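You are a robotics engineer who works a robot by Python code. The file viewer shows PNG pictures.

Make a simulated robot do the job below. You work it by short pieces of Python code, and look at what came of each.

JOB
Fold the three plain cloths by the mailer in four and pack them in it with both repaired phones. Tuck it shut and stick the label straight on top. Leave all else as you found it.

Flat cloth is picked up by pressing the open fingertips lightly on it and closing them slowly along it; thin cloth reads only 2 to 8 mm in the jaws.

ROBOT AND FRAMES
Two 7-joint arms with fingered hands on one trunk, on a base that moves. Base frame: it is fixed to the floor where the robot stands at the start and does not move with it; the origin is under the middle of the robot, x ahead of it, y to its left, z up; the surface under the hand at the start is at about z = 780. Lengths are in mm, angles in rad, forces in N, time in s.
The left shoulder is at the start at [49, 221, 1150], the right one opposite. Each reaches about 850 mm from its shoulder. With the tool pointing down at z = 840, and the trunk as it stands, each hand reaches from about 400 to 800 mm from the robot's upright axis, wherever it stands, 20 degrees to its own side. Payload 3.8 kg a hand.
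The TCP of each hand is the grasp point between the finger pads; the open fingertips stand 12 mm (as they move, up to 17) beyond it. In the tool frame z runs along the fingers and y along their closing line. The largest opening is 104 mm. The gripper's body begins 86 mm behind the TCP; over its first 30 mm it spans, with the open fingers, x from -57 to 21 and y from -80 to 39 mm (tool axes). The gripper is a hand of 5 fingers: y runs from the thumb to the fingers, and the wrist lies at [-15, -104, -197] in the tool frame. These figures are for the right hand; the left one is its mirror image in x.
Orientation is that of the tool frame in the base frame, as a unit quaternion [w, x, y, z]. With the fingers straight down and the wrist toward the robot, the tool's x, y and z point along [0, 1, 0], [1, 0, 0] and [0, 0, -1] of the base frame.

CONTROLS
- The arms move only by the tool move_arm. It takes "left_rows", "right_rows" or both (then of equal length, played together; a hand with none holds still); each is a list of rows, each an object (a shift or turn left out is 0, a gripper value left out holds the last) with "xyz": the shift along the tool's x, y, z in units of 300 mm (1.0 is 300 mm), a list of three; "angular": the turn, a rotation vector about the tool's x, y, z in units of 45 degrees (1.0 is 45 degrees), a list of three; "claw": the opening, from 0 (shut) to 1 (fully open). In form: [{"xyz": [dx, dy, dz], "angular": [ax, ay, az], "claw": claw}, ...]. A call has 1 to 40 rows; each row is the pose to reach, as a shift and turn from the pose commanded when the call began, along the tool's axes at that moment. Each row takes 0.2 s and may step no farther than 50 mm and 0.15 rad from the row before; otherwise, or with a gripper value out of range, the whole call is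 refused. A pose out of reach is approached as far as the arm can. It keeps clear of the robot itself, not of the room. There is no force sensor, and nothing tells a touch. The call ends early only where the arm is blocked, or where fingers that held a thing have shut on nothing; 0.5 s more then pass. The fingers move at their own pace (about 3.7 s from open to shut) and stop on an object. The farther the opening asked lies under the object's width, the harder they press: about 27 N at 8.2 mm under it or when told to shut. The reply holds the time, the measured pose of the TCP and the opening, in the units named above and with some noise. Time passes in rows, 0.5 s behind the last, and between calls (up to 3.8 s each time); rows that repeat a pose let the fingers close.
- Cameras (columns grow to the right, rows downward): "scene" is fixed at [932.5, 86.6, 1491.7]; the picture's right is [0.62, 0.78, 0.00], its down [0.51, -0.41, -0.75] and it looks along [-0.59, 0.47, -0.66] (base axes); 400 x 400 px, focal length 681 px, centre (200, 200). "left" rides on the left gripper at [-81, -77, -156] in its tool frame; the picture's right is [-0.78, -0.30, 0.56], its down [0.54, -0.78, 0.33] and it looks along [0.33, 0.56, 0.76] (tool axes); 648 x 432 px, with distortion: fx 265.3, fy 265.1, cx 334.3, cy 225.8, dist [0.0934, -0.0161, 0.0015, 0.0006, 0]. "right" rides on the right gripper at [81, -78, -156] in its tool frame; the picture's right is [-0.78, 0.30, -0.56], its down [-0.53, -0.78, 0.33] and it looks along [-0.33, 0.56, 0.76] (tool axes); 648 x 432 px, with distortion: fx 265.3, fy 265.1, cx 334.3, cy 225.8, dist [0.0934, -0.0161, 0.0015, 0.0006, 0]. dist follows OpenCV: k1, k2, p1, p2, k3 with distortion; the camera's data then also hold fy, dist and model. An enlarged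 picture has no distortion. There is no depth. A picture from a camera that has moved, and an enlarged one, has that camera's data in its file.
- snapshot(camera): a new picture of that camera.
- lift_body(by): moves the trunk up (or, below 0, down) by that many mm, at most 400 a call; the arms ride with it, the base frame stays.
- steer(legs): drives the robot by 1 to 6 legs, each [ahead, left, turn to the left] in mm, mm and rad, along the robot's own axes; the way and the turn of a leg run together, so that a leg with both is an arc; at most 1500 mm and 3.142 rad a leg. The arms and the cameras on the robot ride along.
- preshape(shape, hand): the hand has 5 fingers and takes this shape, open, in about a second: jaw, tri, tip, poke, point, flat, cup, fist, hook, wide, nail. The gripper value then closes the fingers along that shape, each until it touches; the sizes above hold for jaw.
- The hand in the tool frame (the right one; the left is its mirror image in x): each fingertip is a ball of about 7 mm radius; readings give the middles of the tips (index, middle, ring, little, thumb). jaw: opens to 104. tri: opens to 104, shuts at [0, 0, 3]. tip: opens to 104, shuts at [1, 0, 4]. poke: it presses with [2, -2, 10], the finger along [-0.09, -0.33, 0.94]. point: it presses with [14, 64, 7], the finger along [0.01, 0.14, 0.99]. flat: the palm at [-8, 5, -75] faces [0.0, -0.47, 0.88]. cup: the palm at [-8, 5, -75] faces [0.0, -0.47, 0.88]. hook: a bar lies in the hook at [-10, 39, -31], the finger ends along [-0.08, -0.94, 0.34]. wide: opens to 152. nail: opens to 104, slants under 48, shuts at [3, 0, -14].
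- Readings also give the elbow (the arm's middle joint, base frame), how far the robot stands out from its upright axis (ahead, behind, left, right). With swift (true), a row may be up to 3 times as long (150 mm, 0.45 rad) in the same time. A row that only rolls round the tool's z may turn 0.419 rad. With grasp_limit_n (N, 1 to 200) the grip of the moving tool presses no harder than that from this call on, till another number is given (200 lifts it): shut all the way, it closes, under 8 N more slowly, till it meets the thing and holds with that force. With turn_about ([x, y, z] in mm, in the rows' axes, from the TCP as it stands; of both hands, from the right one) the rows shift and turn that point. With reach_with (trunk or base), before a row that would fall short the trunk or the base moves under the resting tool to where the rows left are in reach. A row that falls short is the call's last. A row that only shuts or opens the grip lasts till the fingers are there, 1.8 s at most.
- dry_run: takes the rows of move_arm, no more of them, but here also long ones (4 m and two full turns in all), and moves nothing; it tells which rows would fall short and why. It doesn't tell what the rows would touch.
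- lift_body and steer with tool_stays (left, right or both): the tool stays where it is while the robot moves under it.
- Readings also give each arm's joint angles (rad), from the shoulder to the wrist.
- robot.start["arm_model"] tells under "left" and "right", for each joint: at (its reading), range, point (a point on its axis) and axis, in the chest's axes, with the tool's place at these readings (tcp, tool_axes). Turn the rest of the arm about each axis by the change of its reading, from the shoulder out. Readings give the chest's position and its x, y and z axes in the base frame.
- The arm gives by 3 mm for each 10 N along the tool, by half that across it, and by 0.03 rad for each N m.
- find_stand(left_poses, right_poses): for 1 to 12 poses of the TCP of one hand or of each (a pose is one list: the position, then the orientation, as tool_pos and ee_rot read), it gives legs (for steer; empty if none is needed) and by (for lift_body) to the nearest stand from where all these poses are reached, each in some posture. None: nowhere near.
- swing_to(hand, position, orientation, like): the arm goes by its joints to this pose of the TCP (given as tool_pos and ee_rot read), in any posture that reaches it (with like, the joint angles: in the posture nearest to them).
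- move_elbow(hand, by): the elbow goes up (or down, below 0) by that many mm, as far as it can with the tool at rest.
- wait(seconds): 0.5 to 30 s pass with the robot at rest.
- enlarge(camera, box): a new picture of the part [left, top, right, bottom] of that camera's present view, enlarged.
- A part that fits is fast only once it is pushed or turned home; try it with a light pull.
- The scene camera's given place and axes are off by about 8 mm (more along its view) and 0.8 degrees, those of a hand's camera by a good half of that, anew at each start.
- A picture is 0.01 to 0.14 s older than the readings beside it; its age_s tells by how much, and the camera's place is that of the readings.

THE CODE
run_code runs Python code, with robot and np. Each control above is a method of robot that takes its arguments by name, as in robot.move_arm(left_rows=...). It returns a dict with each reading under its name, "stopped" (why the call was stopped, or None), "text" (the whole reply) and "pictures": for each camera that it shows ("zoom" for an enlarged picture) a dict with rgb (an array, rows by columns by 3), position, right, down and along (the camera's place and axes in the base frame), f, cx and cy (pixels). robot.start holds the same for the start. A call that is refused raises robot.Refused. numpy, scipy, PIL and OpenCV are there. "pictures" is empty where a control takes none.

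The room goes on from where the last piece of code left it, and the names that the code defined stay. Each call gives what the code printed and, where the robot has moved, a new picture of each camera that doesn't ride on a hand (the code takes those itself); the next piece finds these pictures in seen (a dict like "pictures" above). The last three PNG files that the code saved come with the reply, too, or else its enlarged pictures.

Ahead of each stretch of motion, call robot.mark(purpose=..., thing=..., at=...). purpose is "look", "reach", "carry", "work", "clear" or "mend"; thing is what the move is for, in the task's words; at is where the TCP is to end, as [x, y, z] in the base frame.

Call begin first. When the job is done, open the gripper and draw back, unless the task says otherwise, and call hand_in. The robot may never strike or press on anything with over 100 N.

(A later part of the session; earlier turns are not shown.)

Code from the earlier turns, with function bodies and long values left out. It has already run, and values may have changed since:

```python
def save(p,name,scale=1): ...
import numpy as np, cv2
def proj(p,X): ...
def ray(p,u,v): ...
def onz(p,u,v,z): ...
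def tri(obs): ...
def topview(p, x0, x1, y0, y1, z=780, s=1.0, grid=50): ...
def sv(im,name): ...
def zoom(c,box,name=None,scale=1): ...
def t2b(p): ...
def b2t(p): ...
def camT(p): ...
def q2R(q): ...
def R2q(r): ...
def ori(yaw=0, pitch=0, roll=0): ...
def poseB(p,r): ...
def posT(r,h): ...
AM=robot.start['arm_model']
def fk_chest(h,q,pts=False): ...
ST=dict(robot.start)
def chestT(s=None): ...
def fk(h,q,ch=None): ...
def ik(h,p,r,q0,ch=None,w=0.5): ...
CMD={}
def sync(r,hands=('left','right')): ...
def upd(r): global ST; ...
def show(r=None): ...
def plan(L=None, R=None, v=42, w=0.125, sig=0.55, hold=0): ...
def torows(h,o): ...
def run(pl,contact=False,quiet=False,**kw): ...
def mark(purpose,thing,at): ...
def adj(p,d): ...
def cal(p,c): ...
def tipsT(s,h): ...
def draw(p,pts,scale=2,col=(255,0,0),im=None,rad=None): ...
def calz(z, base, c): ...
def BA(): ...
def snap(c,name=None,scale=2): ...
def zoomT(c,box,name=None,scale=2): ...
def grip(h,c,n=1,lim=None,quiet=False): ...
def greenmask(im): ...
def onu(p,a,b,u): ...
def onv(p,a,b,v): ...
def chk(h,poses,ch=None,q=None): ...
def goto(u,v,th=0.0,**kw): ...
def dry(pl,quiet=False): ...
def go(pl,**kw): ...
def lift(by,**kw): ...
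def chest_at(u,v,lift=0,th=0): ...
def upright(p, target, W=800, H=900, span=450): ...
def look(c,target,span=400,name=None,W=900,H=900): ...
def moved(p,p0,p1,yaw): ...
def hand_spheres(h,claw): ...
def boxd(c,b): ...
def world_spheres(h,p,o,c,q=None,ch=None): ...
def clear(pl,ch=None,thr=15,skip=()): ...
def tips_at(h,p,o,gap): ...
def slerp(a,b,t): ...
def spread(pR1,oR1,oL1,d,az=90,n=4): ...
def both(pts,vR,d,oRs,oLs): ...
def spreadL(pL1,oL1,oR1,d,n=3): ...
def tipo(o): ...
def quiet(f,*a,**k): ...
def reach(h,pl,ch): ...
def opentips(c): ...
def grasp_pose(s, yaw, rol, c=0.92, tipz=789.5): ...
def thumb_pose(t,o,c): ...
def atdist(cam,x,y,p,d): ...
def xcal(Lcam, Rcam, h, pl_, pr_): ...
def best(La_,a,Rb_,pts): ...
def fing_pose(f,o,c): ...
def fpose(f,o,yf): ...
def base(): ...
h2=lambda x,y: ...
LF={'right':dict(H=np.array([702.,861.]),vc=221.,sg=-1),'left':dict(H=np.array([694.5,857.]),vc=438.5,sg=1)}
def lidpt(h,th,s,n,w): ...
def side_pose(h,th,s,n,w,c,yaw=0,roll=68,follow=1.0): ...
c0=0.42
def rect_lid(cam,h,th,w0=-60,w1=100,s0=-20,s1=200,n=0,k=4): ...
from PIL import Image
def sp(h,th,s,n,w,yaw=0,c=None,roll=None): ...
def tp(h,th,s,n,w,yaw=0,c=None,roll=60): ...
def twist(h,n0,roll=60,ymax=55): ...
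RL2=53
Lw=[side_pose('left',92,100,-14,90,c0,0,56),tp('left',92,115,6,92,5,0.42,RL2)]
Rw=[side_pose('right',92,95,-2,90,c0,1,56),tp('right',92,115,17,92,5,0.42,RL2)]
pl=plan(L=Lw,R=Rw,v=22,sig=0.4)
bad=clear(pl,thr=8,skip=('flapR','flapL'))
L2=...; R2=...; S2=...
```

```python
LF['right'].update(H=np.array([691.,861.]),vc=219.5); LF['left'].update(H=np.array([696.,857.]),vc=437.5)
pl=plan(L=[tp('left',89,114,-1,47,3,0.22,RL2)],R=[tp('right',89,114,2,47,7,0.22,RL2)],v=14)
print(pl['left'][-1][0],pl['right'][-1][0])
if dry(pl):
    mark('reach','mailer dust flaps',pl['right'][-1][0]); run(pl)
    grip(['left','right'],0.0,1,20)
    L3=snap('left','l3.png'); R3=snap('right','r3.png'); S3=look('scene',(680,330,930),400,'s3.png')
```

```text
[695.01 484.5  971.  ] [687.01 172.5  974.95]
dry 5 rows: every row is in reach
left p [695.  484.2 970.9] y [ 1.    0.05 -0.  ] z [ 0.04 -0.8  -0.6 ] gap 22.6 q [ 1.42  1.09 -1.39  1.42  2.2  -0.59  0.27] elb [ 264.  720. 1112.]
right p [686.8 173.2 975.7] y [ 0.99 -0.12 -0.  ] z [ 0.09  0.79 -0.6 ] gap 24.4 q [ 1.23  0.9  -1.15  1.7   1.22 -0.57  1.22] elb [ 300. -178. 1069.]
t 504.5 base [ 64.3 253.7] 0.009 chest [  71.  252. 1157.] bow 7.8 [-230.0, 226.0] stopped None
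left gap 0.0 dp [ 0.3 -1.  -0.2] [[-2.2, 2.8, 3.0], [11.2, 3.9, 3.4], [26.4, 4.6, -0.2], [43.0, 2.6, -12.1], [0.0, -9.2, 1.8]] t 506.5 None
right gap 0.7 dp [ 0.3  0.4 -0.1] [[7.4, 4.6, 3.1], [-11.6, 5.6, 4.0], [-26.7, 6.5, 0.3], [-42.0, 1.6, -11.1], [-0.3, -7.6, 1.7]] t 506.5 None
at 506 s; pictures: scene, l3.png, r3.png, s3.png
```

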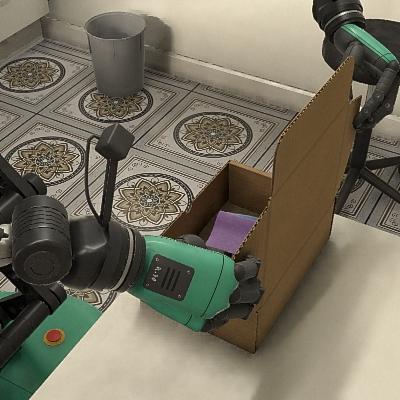

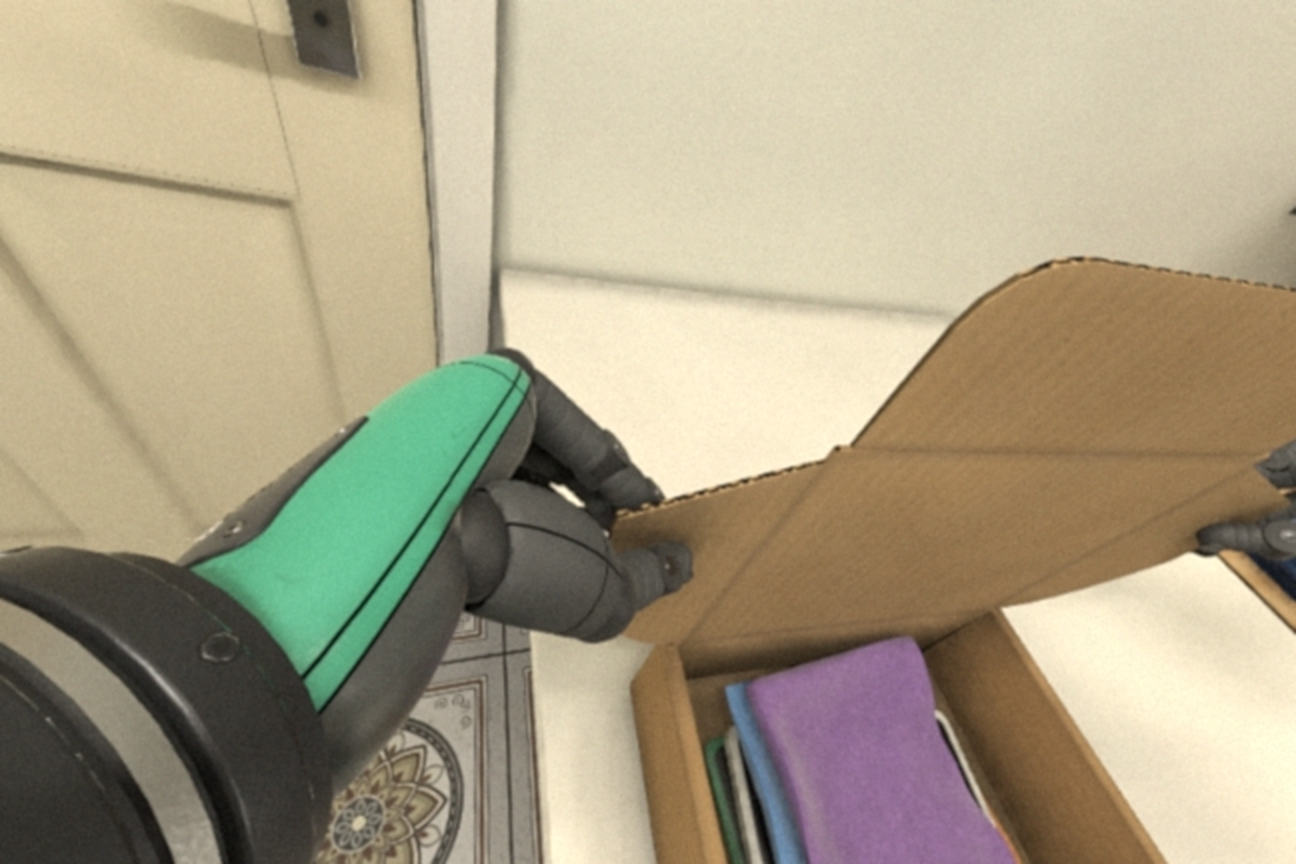

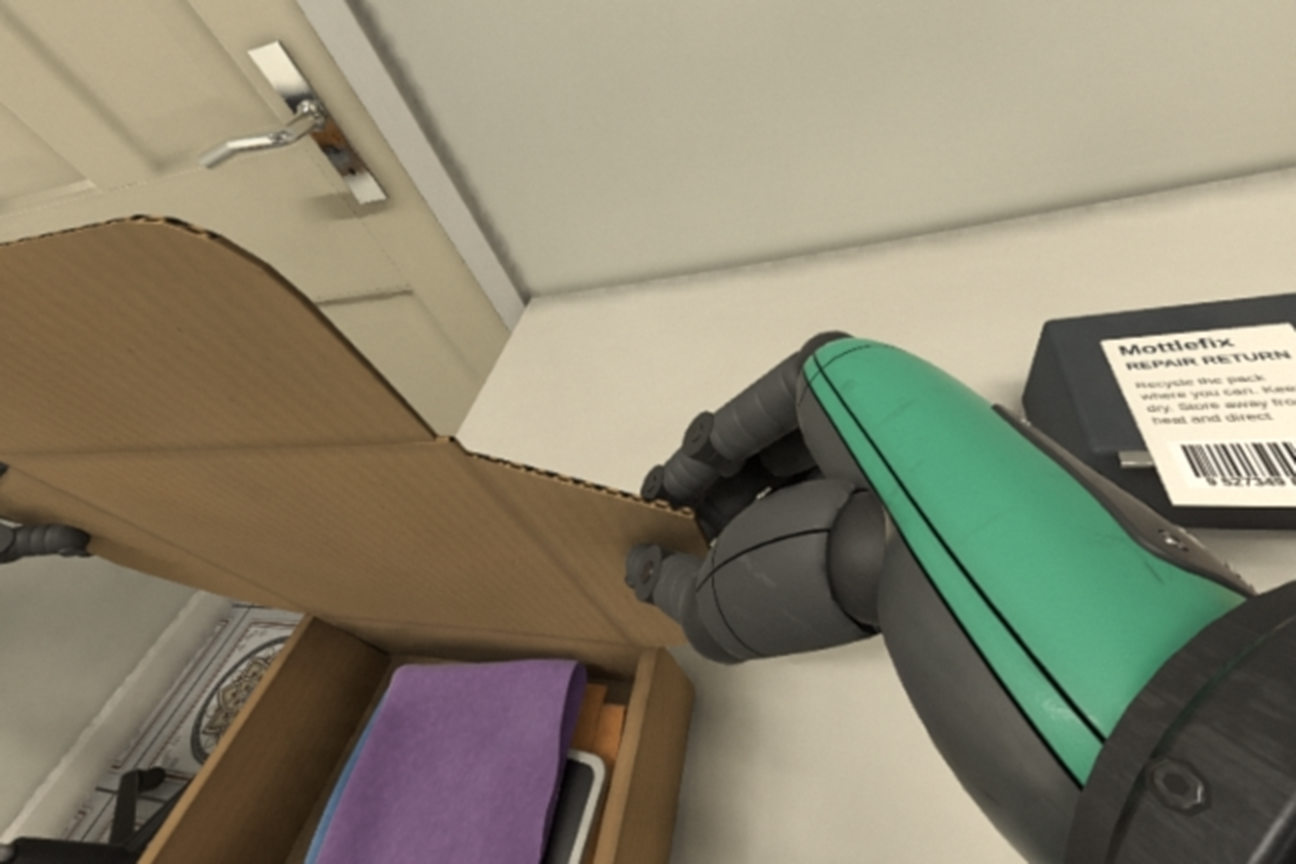

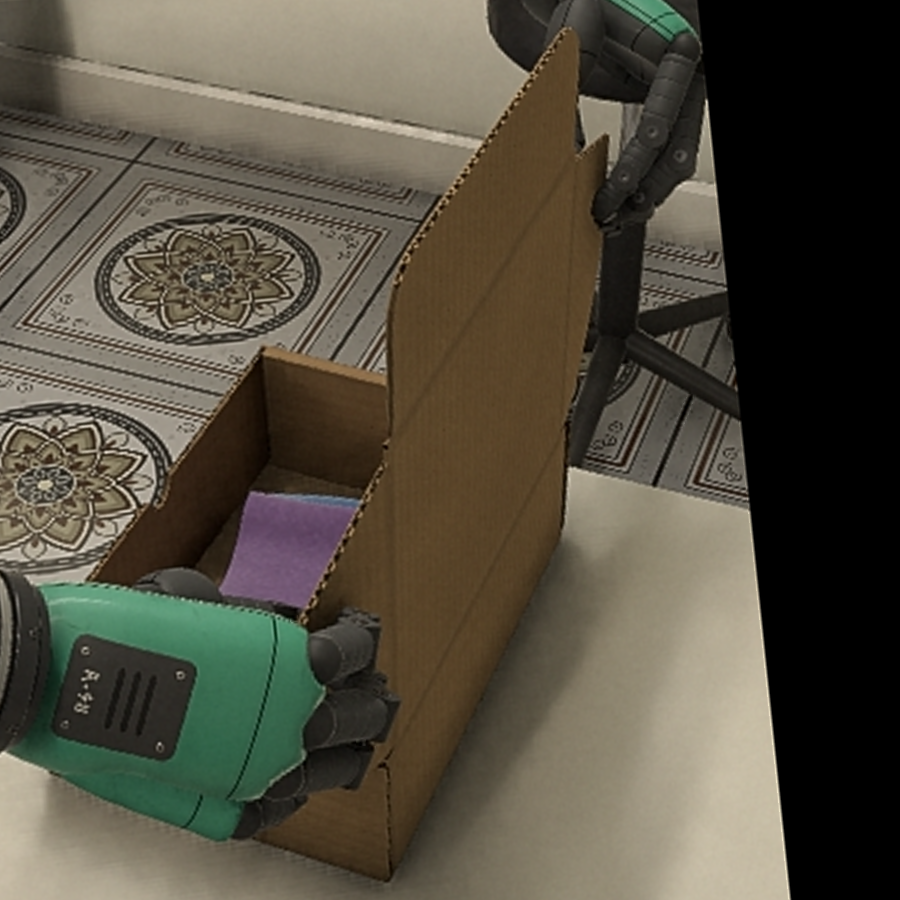

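```python
def fl(h,f,y,r=47,c=None,th=90.5,s=114): return tp(h,th,s,r*np.sin(np.radians(f)),r*np.cos(np.radians(f)),y+(2 if h=='right' else -2),c,RL2)
seq=[(20,21),(40,36),(60,46),(80,52)]
pl=plan(L=[fl('left',f,y) for f,y in seq],R=[fl('right',f,y) for f,y in seq],v=9,w=0.07,sig=0.5)
print(len(pl['left'])); bad=clear(pl,thr=10,skip=('flapR','flapL','lid'))
if not bad and dry(pl):
    mark('work','mailer dust flaps',pl['right'][-1][0]); run(pl,contact=True)
    print(ST['left_fingertips'],ST['right_fingertips'])
    L4=snap('left','l4.png'); R4=snap('right','r4.png'); S4=look('scene',(680,330,930),400,'s4.png')
```

```text
14
clearance (mm,row,sphere): ok
dry 14 rows: every row is in reach
left off by [1.2 4.1 1.6] 0.017
right off by [ 0.9 -5.7 -0.1] 0.022
left p [651.9 449.8 973. ] y [0.63 0.77 0.01] z [ 0.62 -0.5  -0.6 ] gap 0.0 q [ 1.48  1.14 -1.56  2.13  0.32 -1.06  2.56] elb [ 251.  729. 1120.]
right p [646.6 205.6 975.3] y [ 0.57 -0.82  0.  ] z [ 0.65  0.45 -0.61] gap 0.0 q [ 1.07  0.56 -1.13  2.01  0.06 -1.58  2.4 ] elb [ 332. -100. 1008.]
t 509.8 base [ 64.3 253.7] 0.009 chest [  71.  252. 1157.] bow 7.8 [-230.0, 226.0] stopped None
[[-1.2, 7.7, 4.4], [11.1, 5.0, 2.8], [27.4, 2.1, -0.8], [43.0, 2.6, -12.1], [0.5, -6.9, 1.6]] [[9.9, 6.7, 3.6], [-10.3, 2.4, 4.3], [-26.9, 4.6, -1.1], [-42.0, 1.6, -11.1], [3.4, -8.4, 3.0]]
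at 510 s; pictures: scene, l4.png, r4.png, s4.png
```

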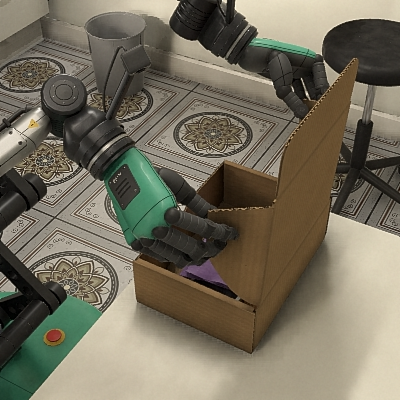

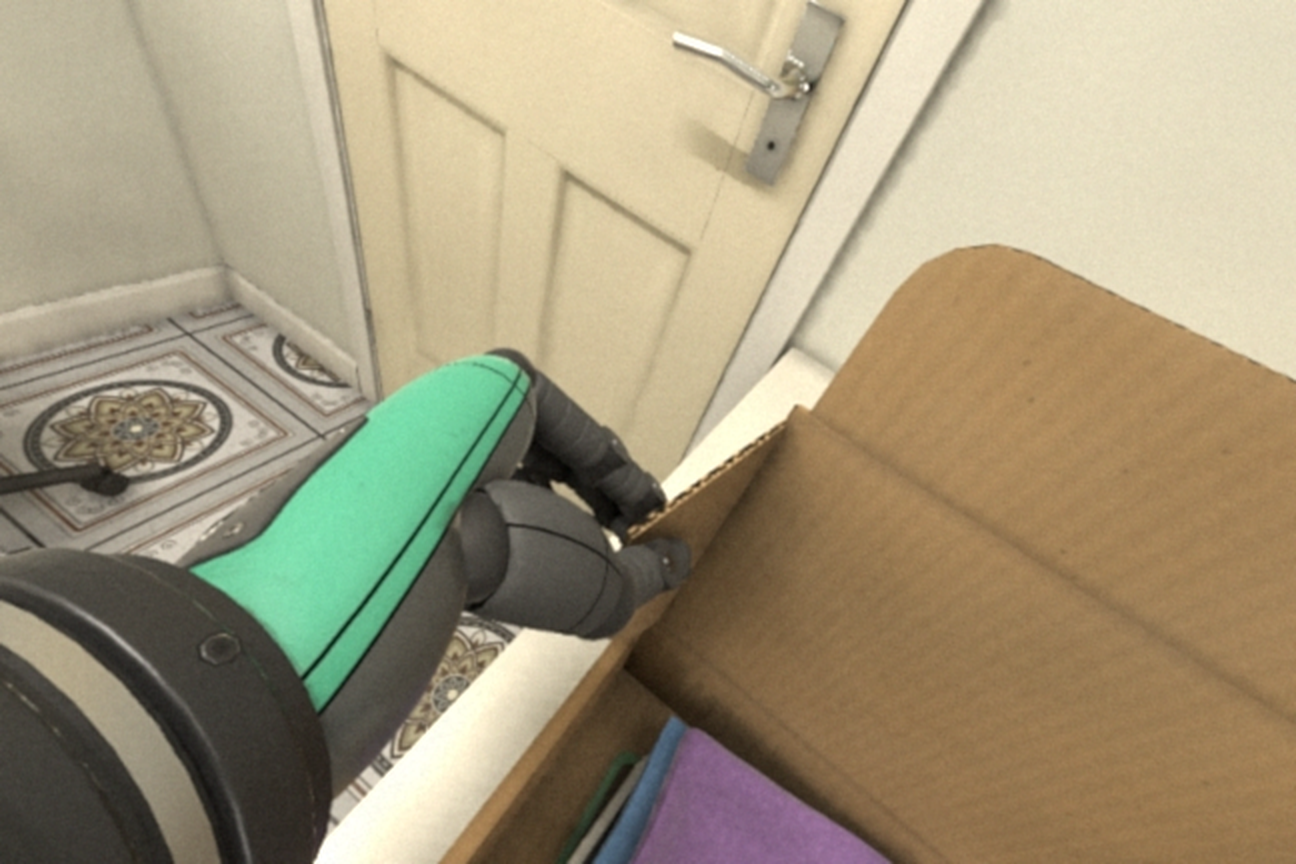

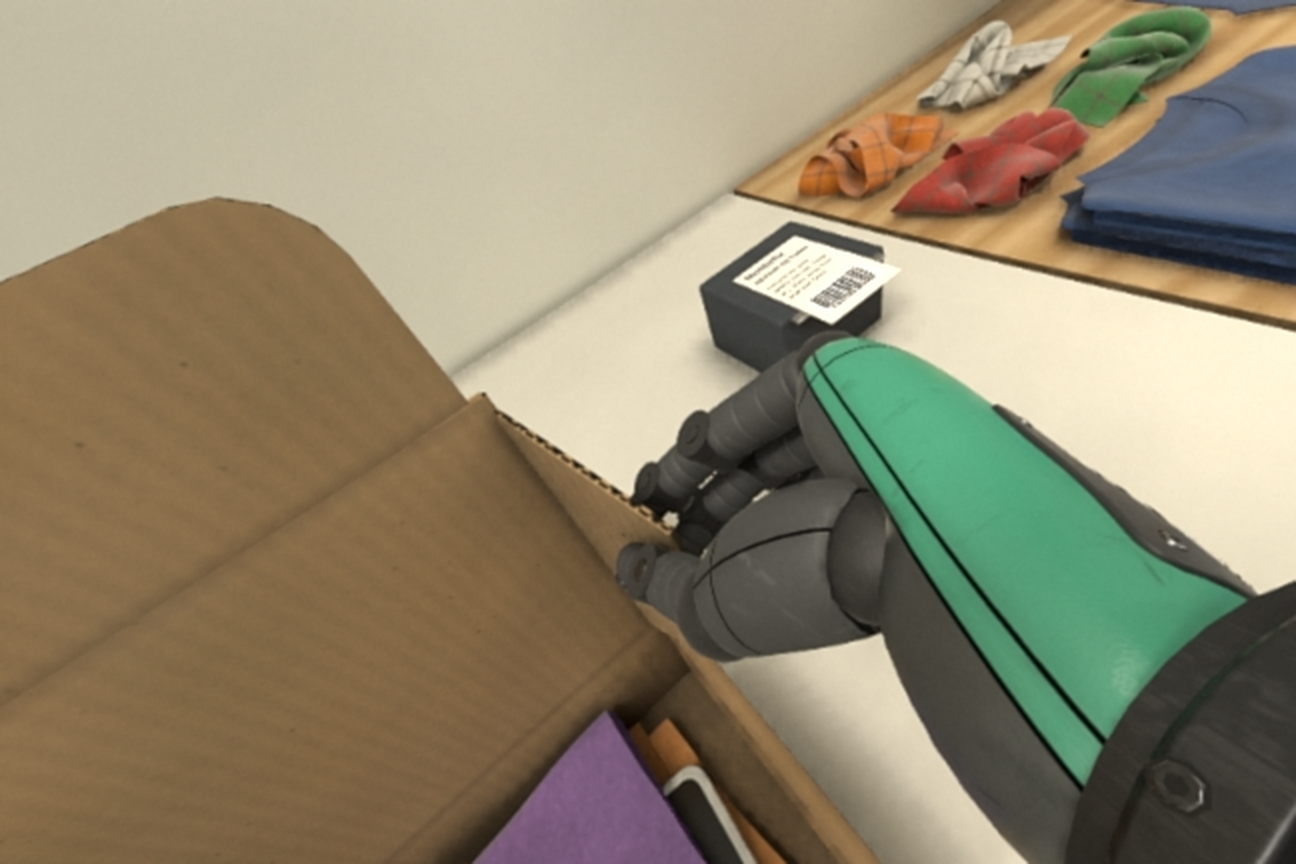

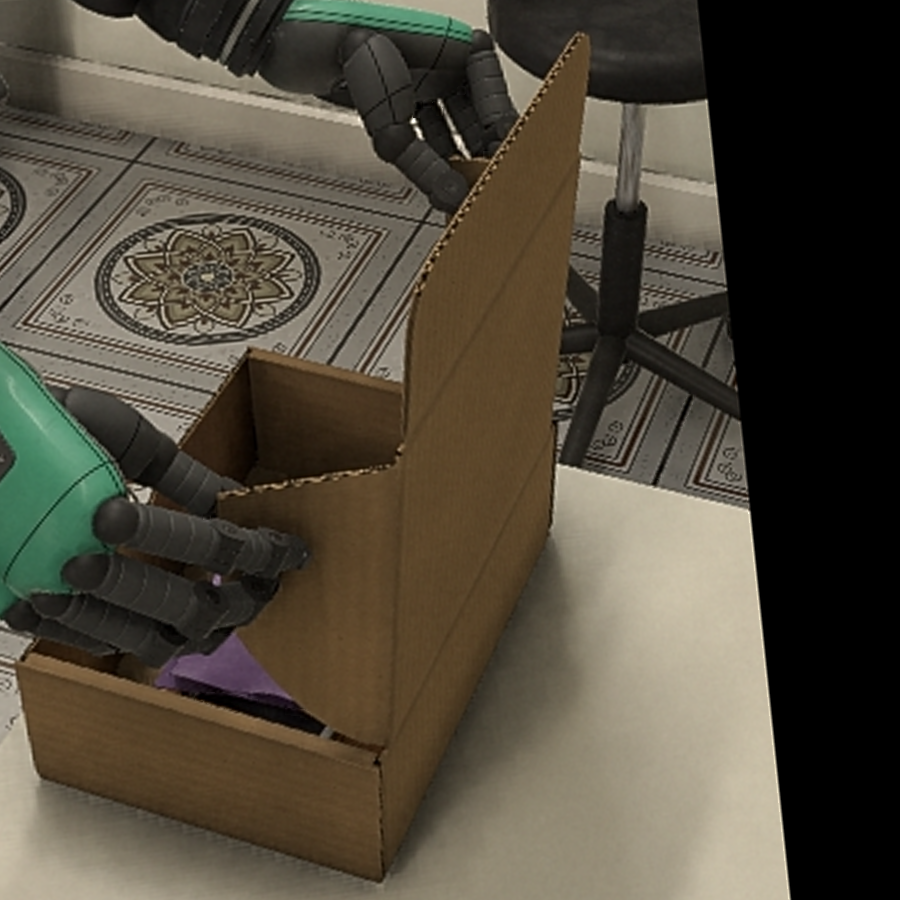

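```python
for nm,a in [('P1',[(S4,220,494),(R4,672/2,530/2)]),('P2',[(S4,401,452),(R4,482/2,395/2)])]:
    print(nm,tri(a))
print('P4',onv(L4,797/2,406/2,437),onz(L4,797/2,406/2,1023.5),'P3',onz(L4,628/2,535/2,992))
print('scene corners',onz(S4,250,350,857),onz(S4,19,659,857),onz(S4,381,762,857), 'before',onz(S2,263,349,857),onz(S2,30,662,857),onz(S3,386,764,857))
print('inner corners',onz(L4,625/2,665/2,857),onz(R4,693/2,672/2,861))
for h in('left','right'): print(h,np.round(tipsT(ST,h),1).tolist())
```

```text
P1 (array([632.6 , 201.6 , 999.81]), array([0.56, 0.56]))
P2 (array([ 700.57,  218.53, 1027.68]), array([1.81, 1.81]))
P4 [ 630.92  437.   1069.53] [ 695.64  439.46 1023.5 ] P3 [631.7 458.8 992. ]
scene corners [524.6 452.5 857. ] [517.1  212.29 857.  ] [690.67 209.5  857.  ] before [530.83 455.57 857.  ] [522.61 212.27 857.  ] [693.05 209.17 857.  ]
inner corners [655.72 438.12 857.  ] [656.07 219.72 861.  ]
left [[660.1, 453.1, 971.4], [651.7, 456.6, 962.5], [640.2, 462.4, 951.6], [626.3, 474.5, 945.8], [648.3, 443.9, 971.6]]
right [[657.7, 205.2, 981.0], [645.7, 202.0, 964.5], [635.2, 192.0, 954.6], [619.5, 184.6, 948.6], [645.5, 215.1, 976.1]]
at 510 s; pictures: none, as the robot has not moved
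```

```python
LF['right'].update(H=np.array([688.,861.]),vc=219.0); LF['left'].update(H=np.array([691.,857.]),vc=438.0)
def idx(h,f,r,y,c,th=91,s=118):
    sg=LF[h]['sg']; o=ori(sg*(y+(2 if h=='right' else -2)),0,-sg*RL2); a=np.radians(f)
    t=lidpt(h,th,s,r*np.sin(a)-8.5*np.cos(a),r*np.cos(a)+8.5*np.sin(a))
    return (t-o.apply([-sg*6,7+52*c,3.5]),o,c)
seq=[(84,41,52,0.14,92.5,3),(100,39,52,0.26,91.5,3),(115,37,52,0.34,91.5,2),(129,36,52,0.38,91.5,2)]
W={h:[idx(h,f,r,y,c,th,s=(115 if h=='left' else 120))+(k,) for f,r,y,c,th,k in seq] for h in('left','right')}
for h in W: print(h,np.round(CMD[h][0],1),[np.round(x[0],1).tolist() for x in W[h]])
pl=plan(L=W['left'],R=W['right'],v=9,w=0.07,sig=0.5)
print(len(pl['left'])); bad=clear(pl,thr=10,skip=('flapR','flapL','lid')); print(dry(pl))
```

```text
left [650.7 445.7 971.4] [[642.1, 443.9, 970.9], [636.0, 428.0, 970.3], [636.1, 415.3, 970.2], [638.6, 405.6, 970.1]]
right [645.7 211.3 975.4] [[639.8, 214.0, 979.9], [634.0, 230.2, 979.3], [634.3, 243.1, 979.2], [636.9, 252.9, 979.1]]
12
clearance (mm,row,sphere): ok
dry 12 rows: every row is in reach
True
at 510 s; pictures: scene
```

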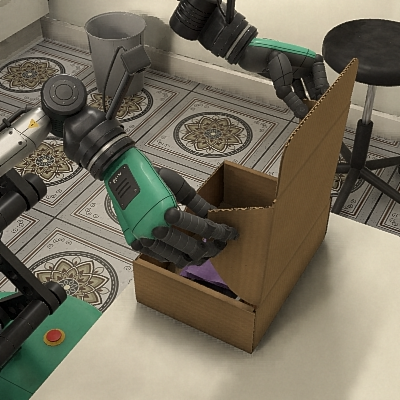

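```python
W={h:[idx(h,f,r,y,c,th,s=116)+(k,) for f,r,y,c,th,k in seq] for h in('left','right')}
pl=plan(L=W['left'],R=W['right'],v=9,w=0.07,sig=0.5)
mark('work','mailer dust flaps',pl['right'][-1][0]); run(pl,contact=True)
L5=snap('left','l5.png'); R5=snap('right','r5.png'); S5=look('scene',(680,330,930),400,'s5.png')
for h in('left','right'): print(h,np.round(tipsT(ST,h),1).tolist())
```

```text
left p [638.5 406.8 972.2] y [0.64 0.77 0.  ] z [ 0.62 -0.51 -0.6 ] gap 37.4 q [ 1.51  1.05 -1.59  2.17  0.31 -1.18  2.62] elb [ 275.  713. 1117.]
right p [636.6 250.8 975.7] y [ 0.58 -0.81  0.  ] z [ 0.65  0.46 -0.6 ] gap 39.2 q [ 1.1   0.44 -1.18  1.97  0.02 -1.64  2.42] elb [ 347.  -65. 1002.]
t 512.8 base [ 64.3 253.7] 0.009 chest [  71.  252. 1156.] bow 7.8 [-230.0, 226.0] stopped None
left [[660.9, 422.1, 974.7], [652.9, 428.9, 961.3], [642.3, 438.2, 950.2], [630.1, 452.3, 945.3], [623.5, 384.7, 970.3]]
right [[659.4, 231.7, 978.3], [649.4, 227.1, 965.0], [638.7, 219.2, 954.4], [625.6, 206.6, 949.1], [623.3, 274.4, 973.3]]
at 513 s; pictures: scene, l5.png, r5.png, s5.png
```

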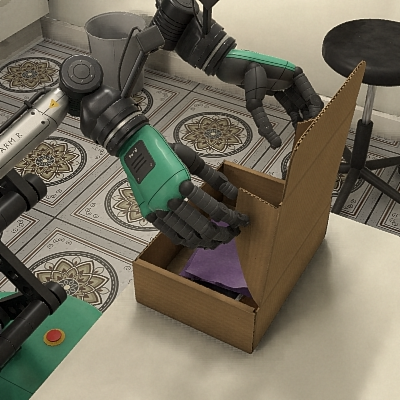

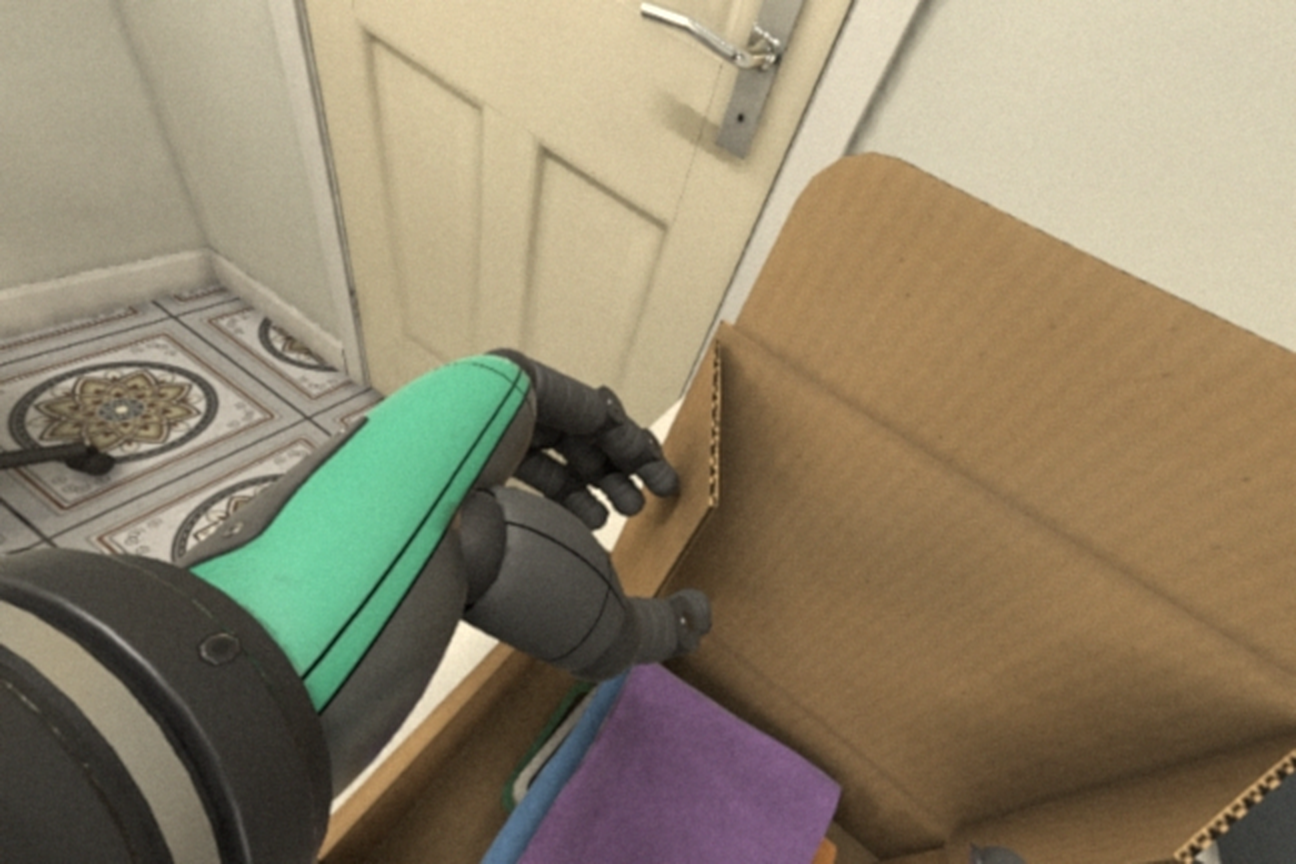

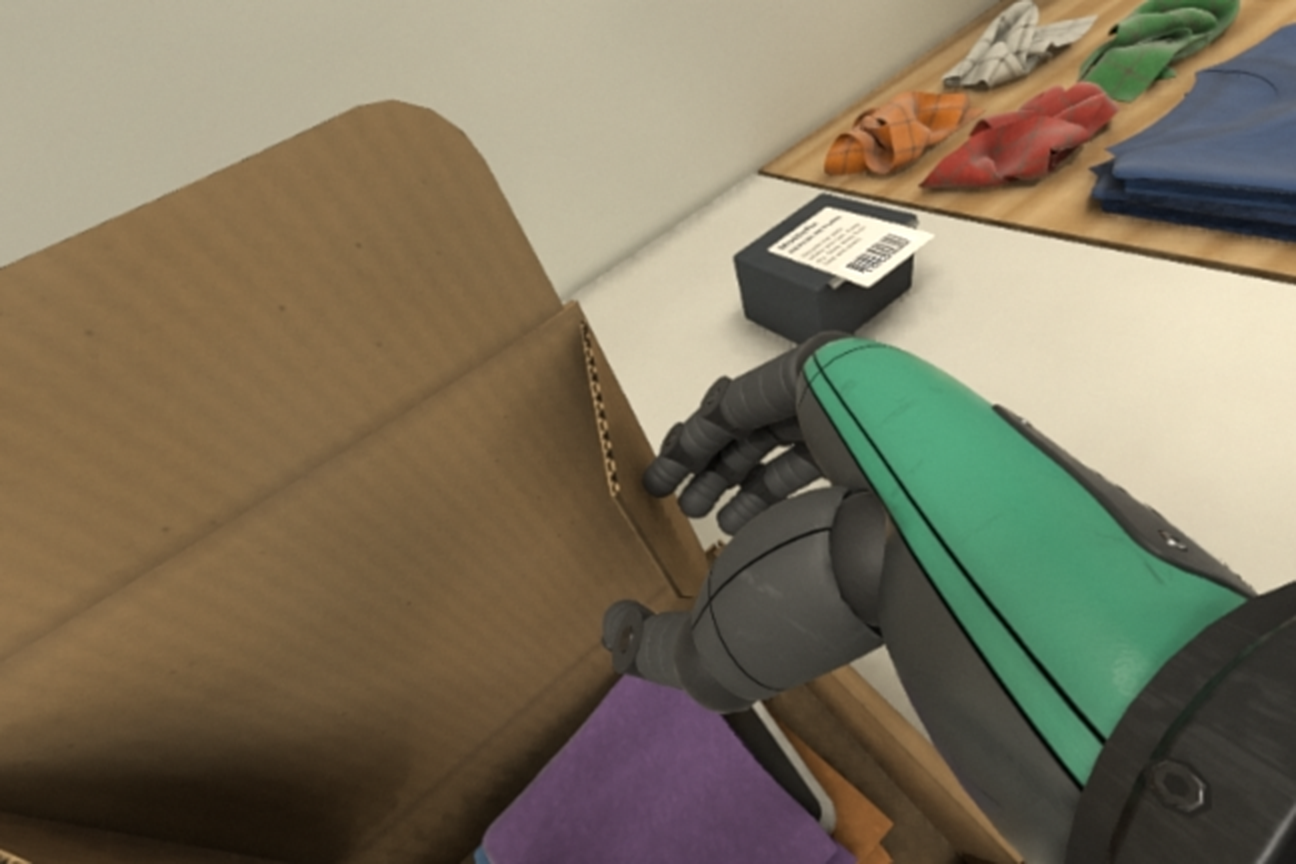

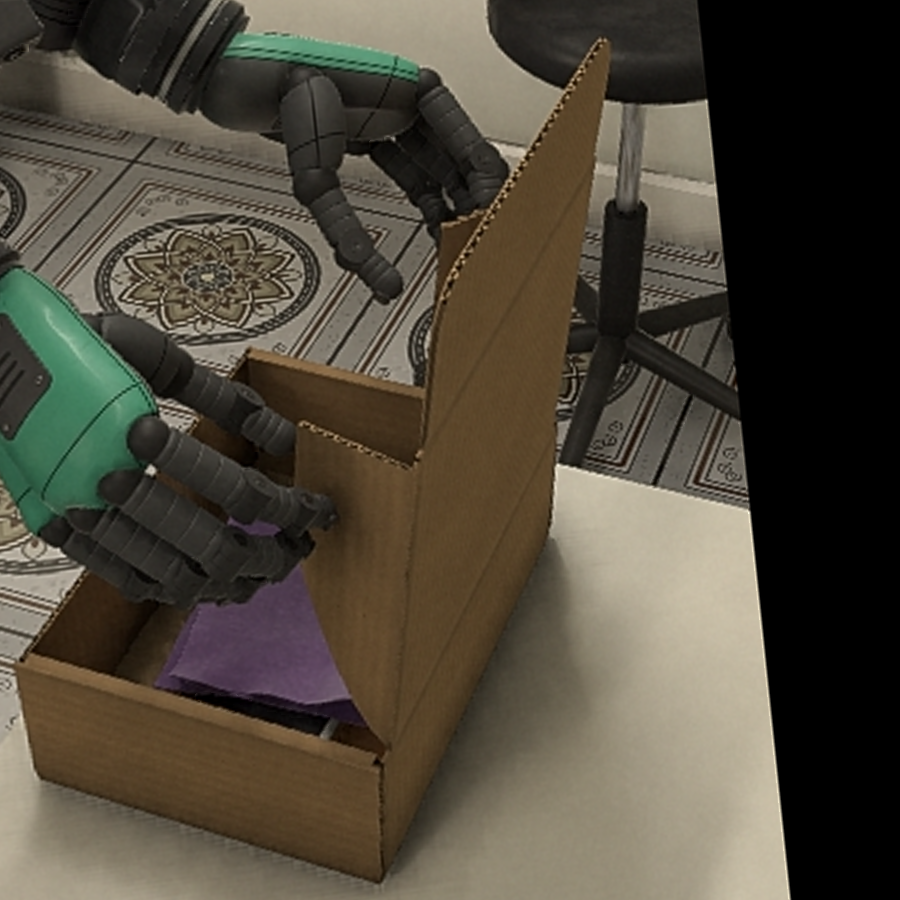

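```python
for nm,a in [('P1',[(S5,301,424),(R5,617/2,496/2)]),('P2',[(S5,421,456),(R5,577/2,302/2)]),('P3',[(S5,444,224),(L5,713/2,506/2)])]:
    print(nm,tri(a))
print('P4',onz(L5,722/2,323/2,1023))
print('P1 from left cam',onz(L5,1180/2,856/2,1003))
```

```text
P1 (array([645.93, 251.27, 999.41]), array([1.41, 1.41]))
P2 (array([ 708.25,  217.58, 1027.69]), array([0.96, 0.96]))
P3 (array([649.7 , 401.87, 995.18]), array([3.3, 3.3]))
P4 [ 700.42  437.99 1023.  ]
P1 from left cam [ 635.7   255.38 1003.  ]
at 513 s; pictures: none, as the robot has not moved
```

```python
W={h:[idx(h,100,44,50,0.38,93,s=117),idx(h,68,66,46,0.38,92,s=122)] for h in('left','right')}
pl=plan(L=W['left'],R=W['right'],v=13,w=0.07,sig=0.5)
print(len(pl['left'])); bad=clear(pl,thr=10,skip=('flapR','flapL','lid'))
if not bad and dry(pl):
    mark('clear','mailer dust flaps',pl['right'][-1][0]); run(pl)
    L6=snap('left','l6.png'); R6=snap('right','r6.png'); S6=look('scene',(680,330,930),400,'s6.png')
```

```text
6
clearance (mm,row,sphere): ok
dry 6 rows: every row is in reach
left p [612.9 456.7 978. ] y [ 0.72  0.7  -0.  ] z [ 0.56 -0.58 -0.6 ] gap 38.9 q [ 1.49  1.31 -1.57  2.26  0.36 -0.92  2.48] elb [ 207.  749. 1130.]
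right p [611.6 202.4 982.6] y [ 0.67 -0.75  0.  ] z [ 0.6   0.53 -0.6 ] gap 39.2 q [ 1.04  0.69 -1.11  2.18  0.12 -1.51  2.37] elb [ 312. -133. 1012.]
t 514.9 base [ 64.3 253.7] 0.009 chest [  72.  252. 1157.] bow 7.8 [-230.0, 226.0] stopped None
at 515 s; pictures: scene, l6.png, r6.png, s6.png
```

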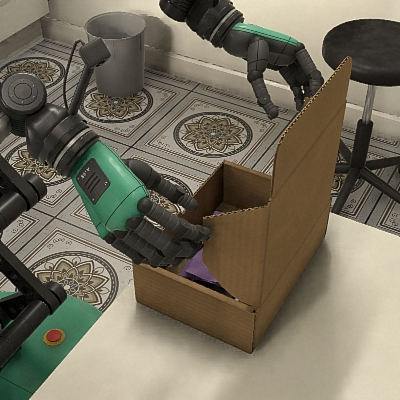

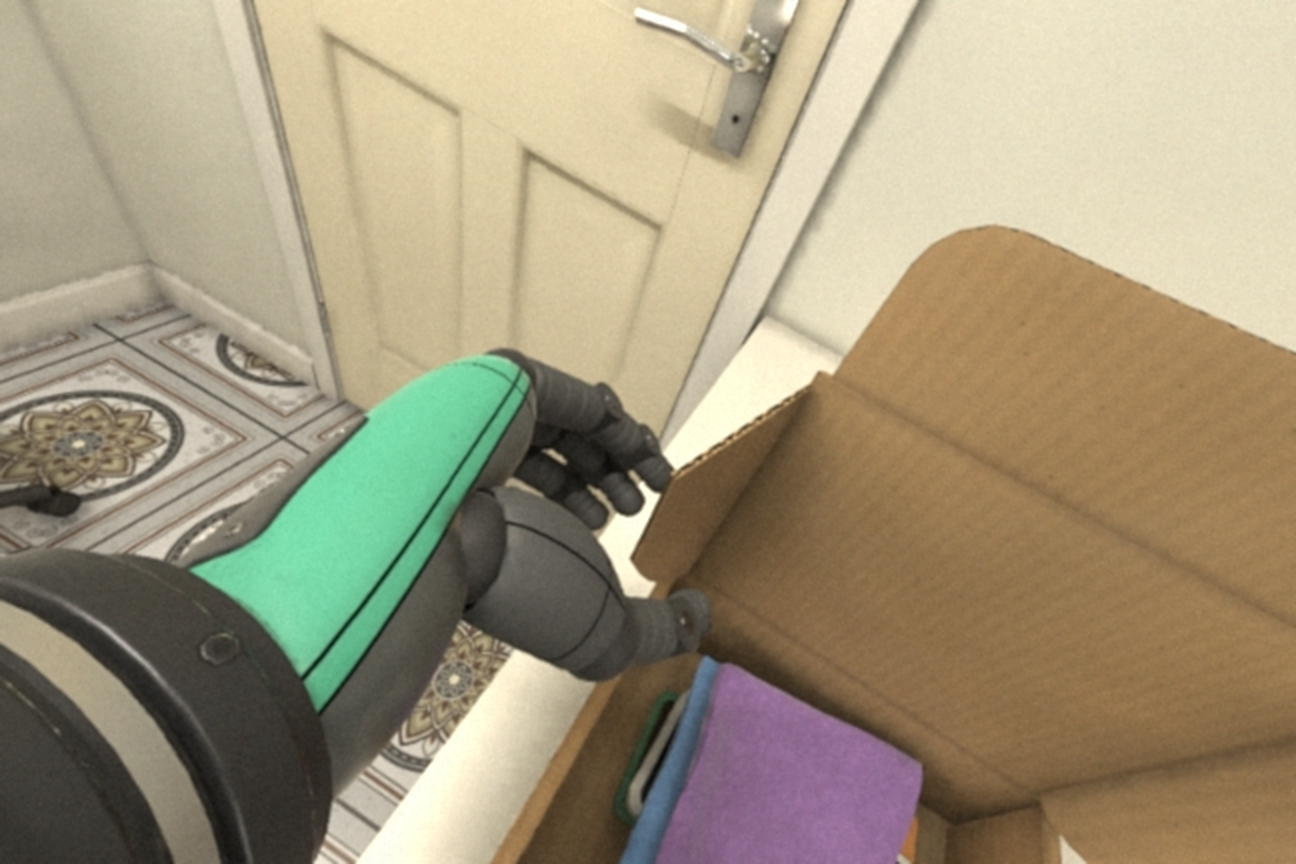

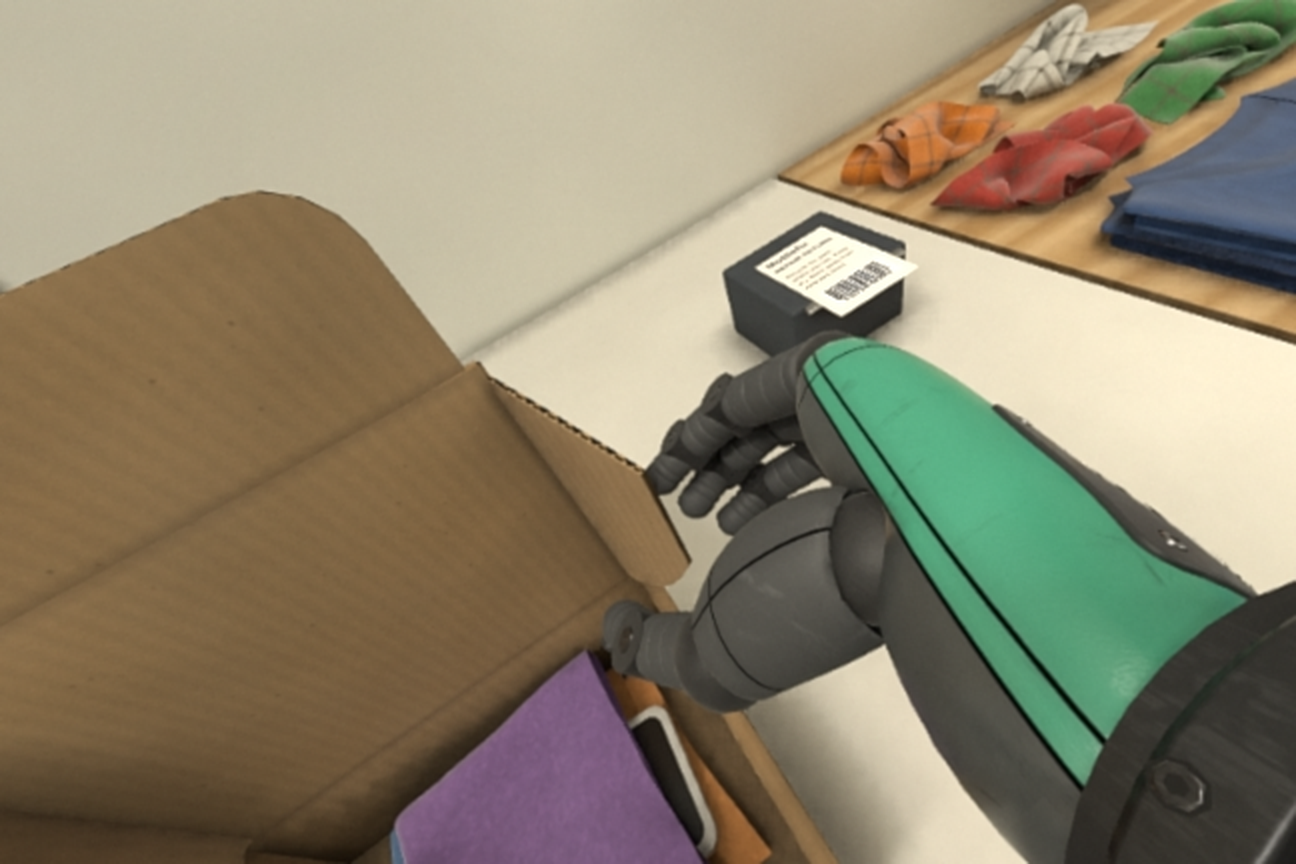

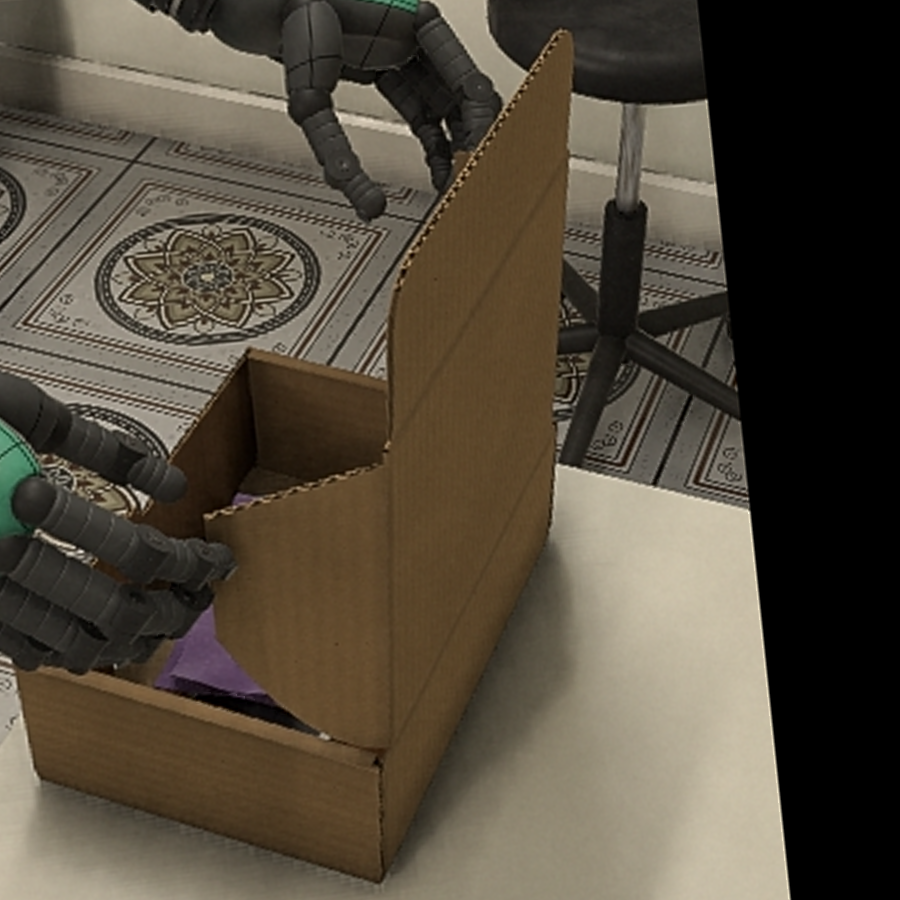

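```python
for nm,a in [('P1',[(S6,206,517),(R6,643/2,471/2)]),('P1low',[(S6,216,632),(R6,690/2,562/2)]),('P2',[(S6,388,450),(R6,476/2,364/2)]),('P3',[(S6,455,156),(L6,673/2,472/2)])]:
    print(nm,tri(a))
print('P4',onz(L6,822/2,373/2,1023))
for h in('left','right'): print(h,np.round(tipsT(ST,h),1).tolist())
a=look('left',tipsT(ST,'left')[0],90,'a.png',600,600); b=look('right',tipsT(ST,'right')[0],90,'b.png',600,600); c=look('scene',tipsT(ST,'right')[0],120,'c.png',600,600)
```

```text
P1 (array([631.76, 191.19, 997.41]), array([1.14, 1.14]))
P1low (array([630.14, 191.8 , 933.92]), array([1.14, 1.14]))
P2 (array([ 695.33,  218.95, 1027.31]), array([2.12, 2.12]))
P3 (array([634.22, 468.57, 990.4 ]), array([0.7, 0.7]))
P4 [ 690.77  438.35 1023.  ]
left [[636.9, 471.6, 981.1], [629.6, 477.2, 967.0], [619.9, 487.4, 955.8], [609.3, 502.8, 950.9], [595.7, 436.3, 976.2]]
right [[635.3, 186.6, 984.8], [626.9, 180.3, 971.9], [617.1, 171.3, 961.2], [605.5, 157.4, 955.8], [594.6, 225.4, 980.7]]
at 515 s; pictures: a.png, b.png, c.png
```

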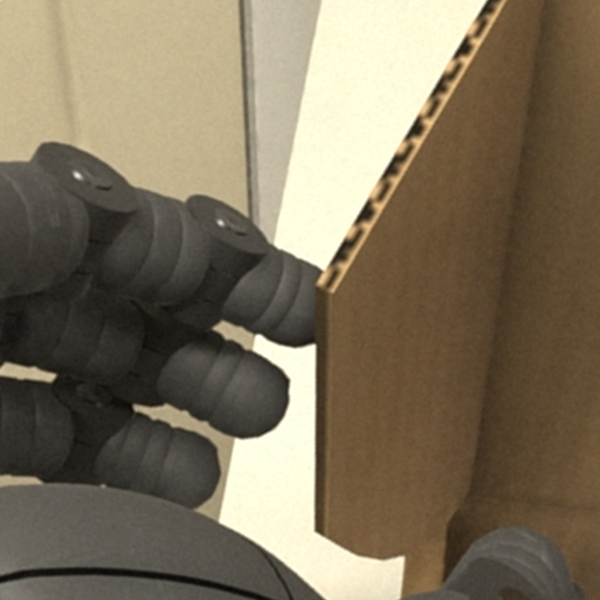

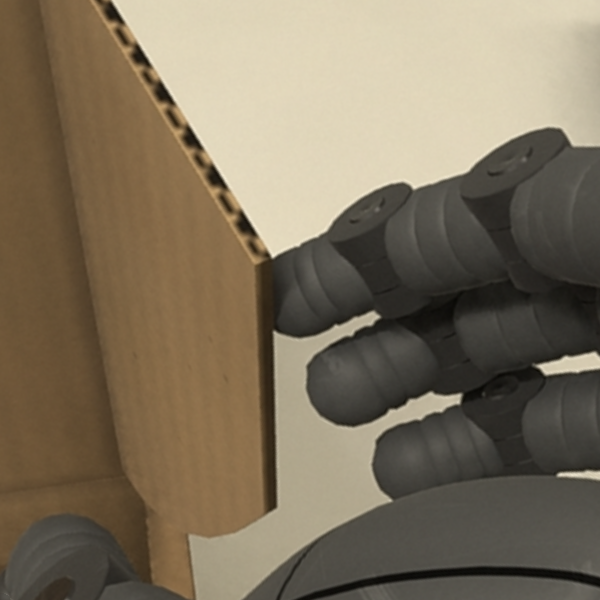

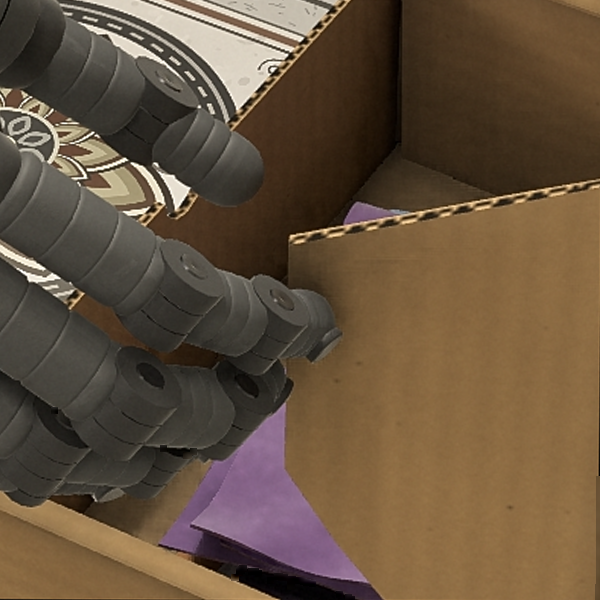

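```python
print('hinge R',onv(R6,640/2,585/2,219),onz(R6,640/2,585/2,862),'far end',onz(R6,248/2,842/2,862))
print('hinge L',onv(L6,682/2,578/2,438),onz(L6,682/2,578/2,858),'far end',onz(L6,1042/2,796/2,858))
Image.fromarray(np.vstack([topview(R6,600,740,180,480,861,3),topview(L6,600,740,180,480,857,3)])).save('t.png')
```

```text
hinge R [687.02 219.   853.93] [681.87 218.68 862.  ] far end [693.09 447.25 862.  ]
hinge L [688.47 438.   844.19] [679.74 438.77 858.  ] far end [686.69 212.9  858.  ]
at 515 s; pictures: t.png
```

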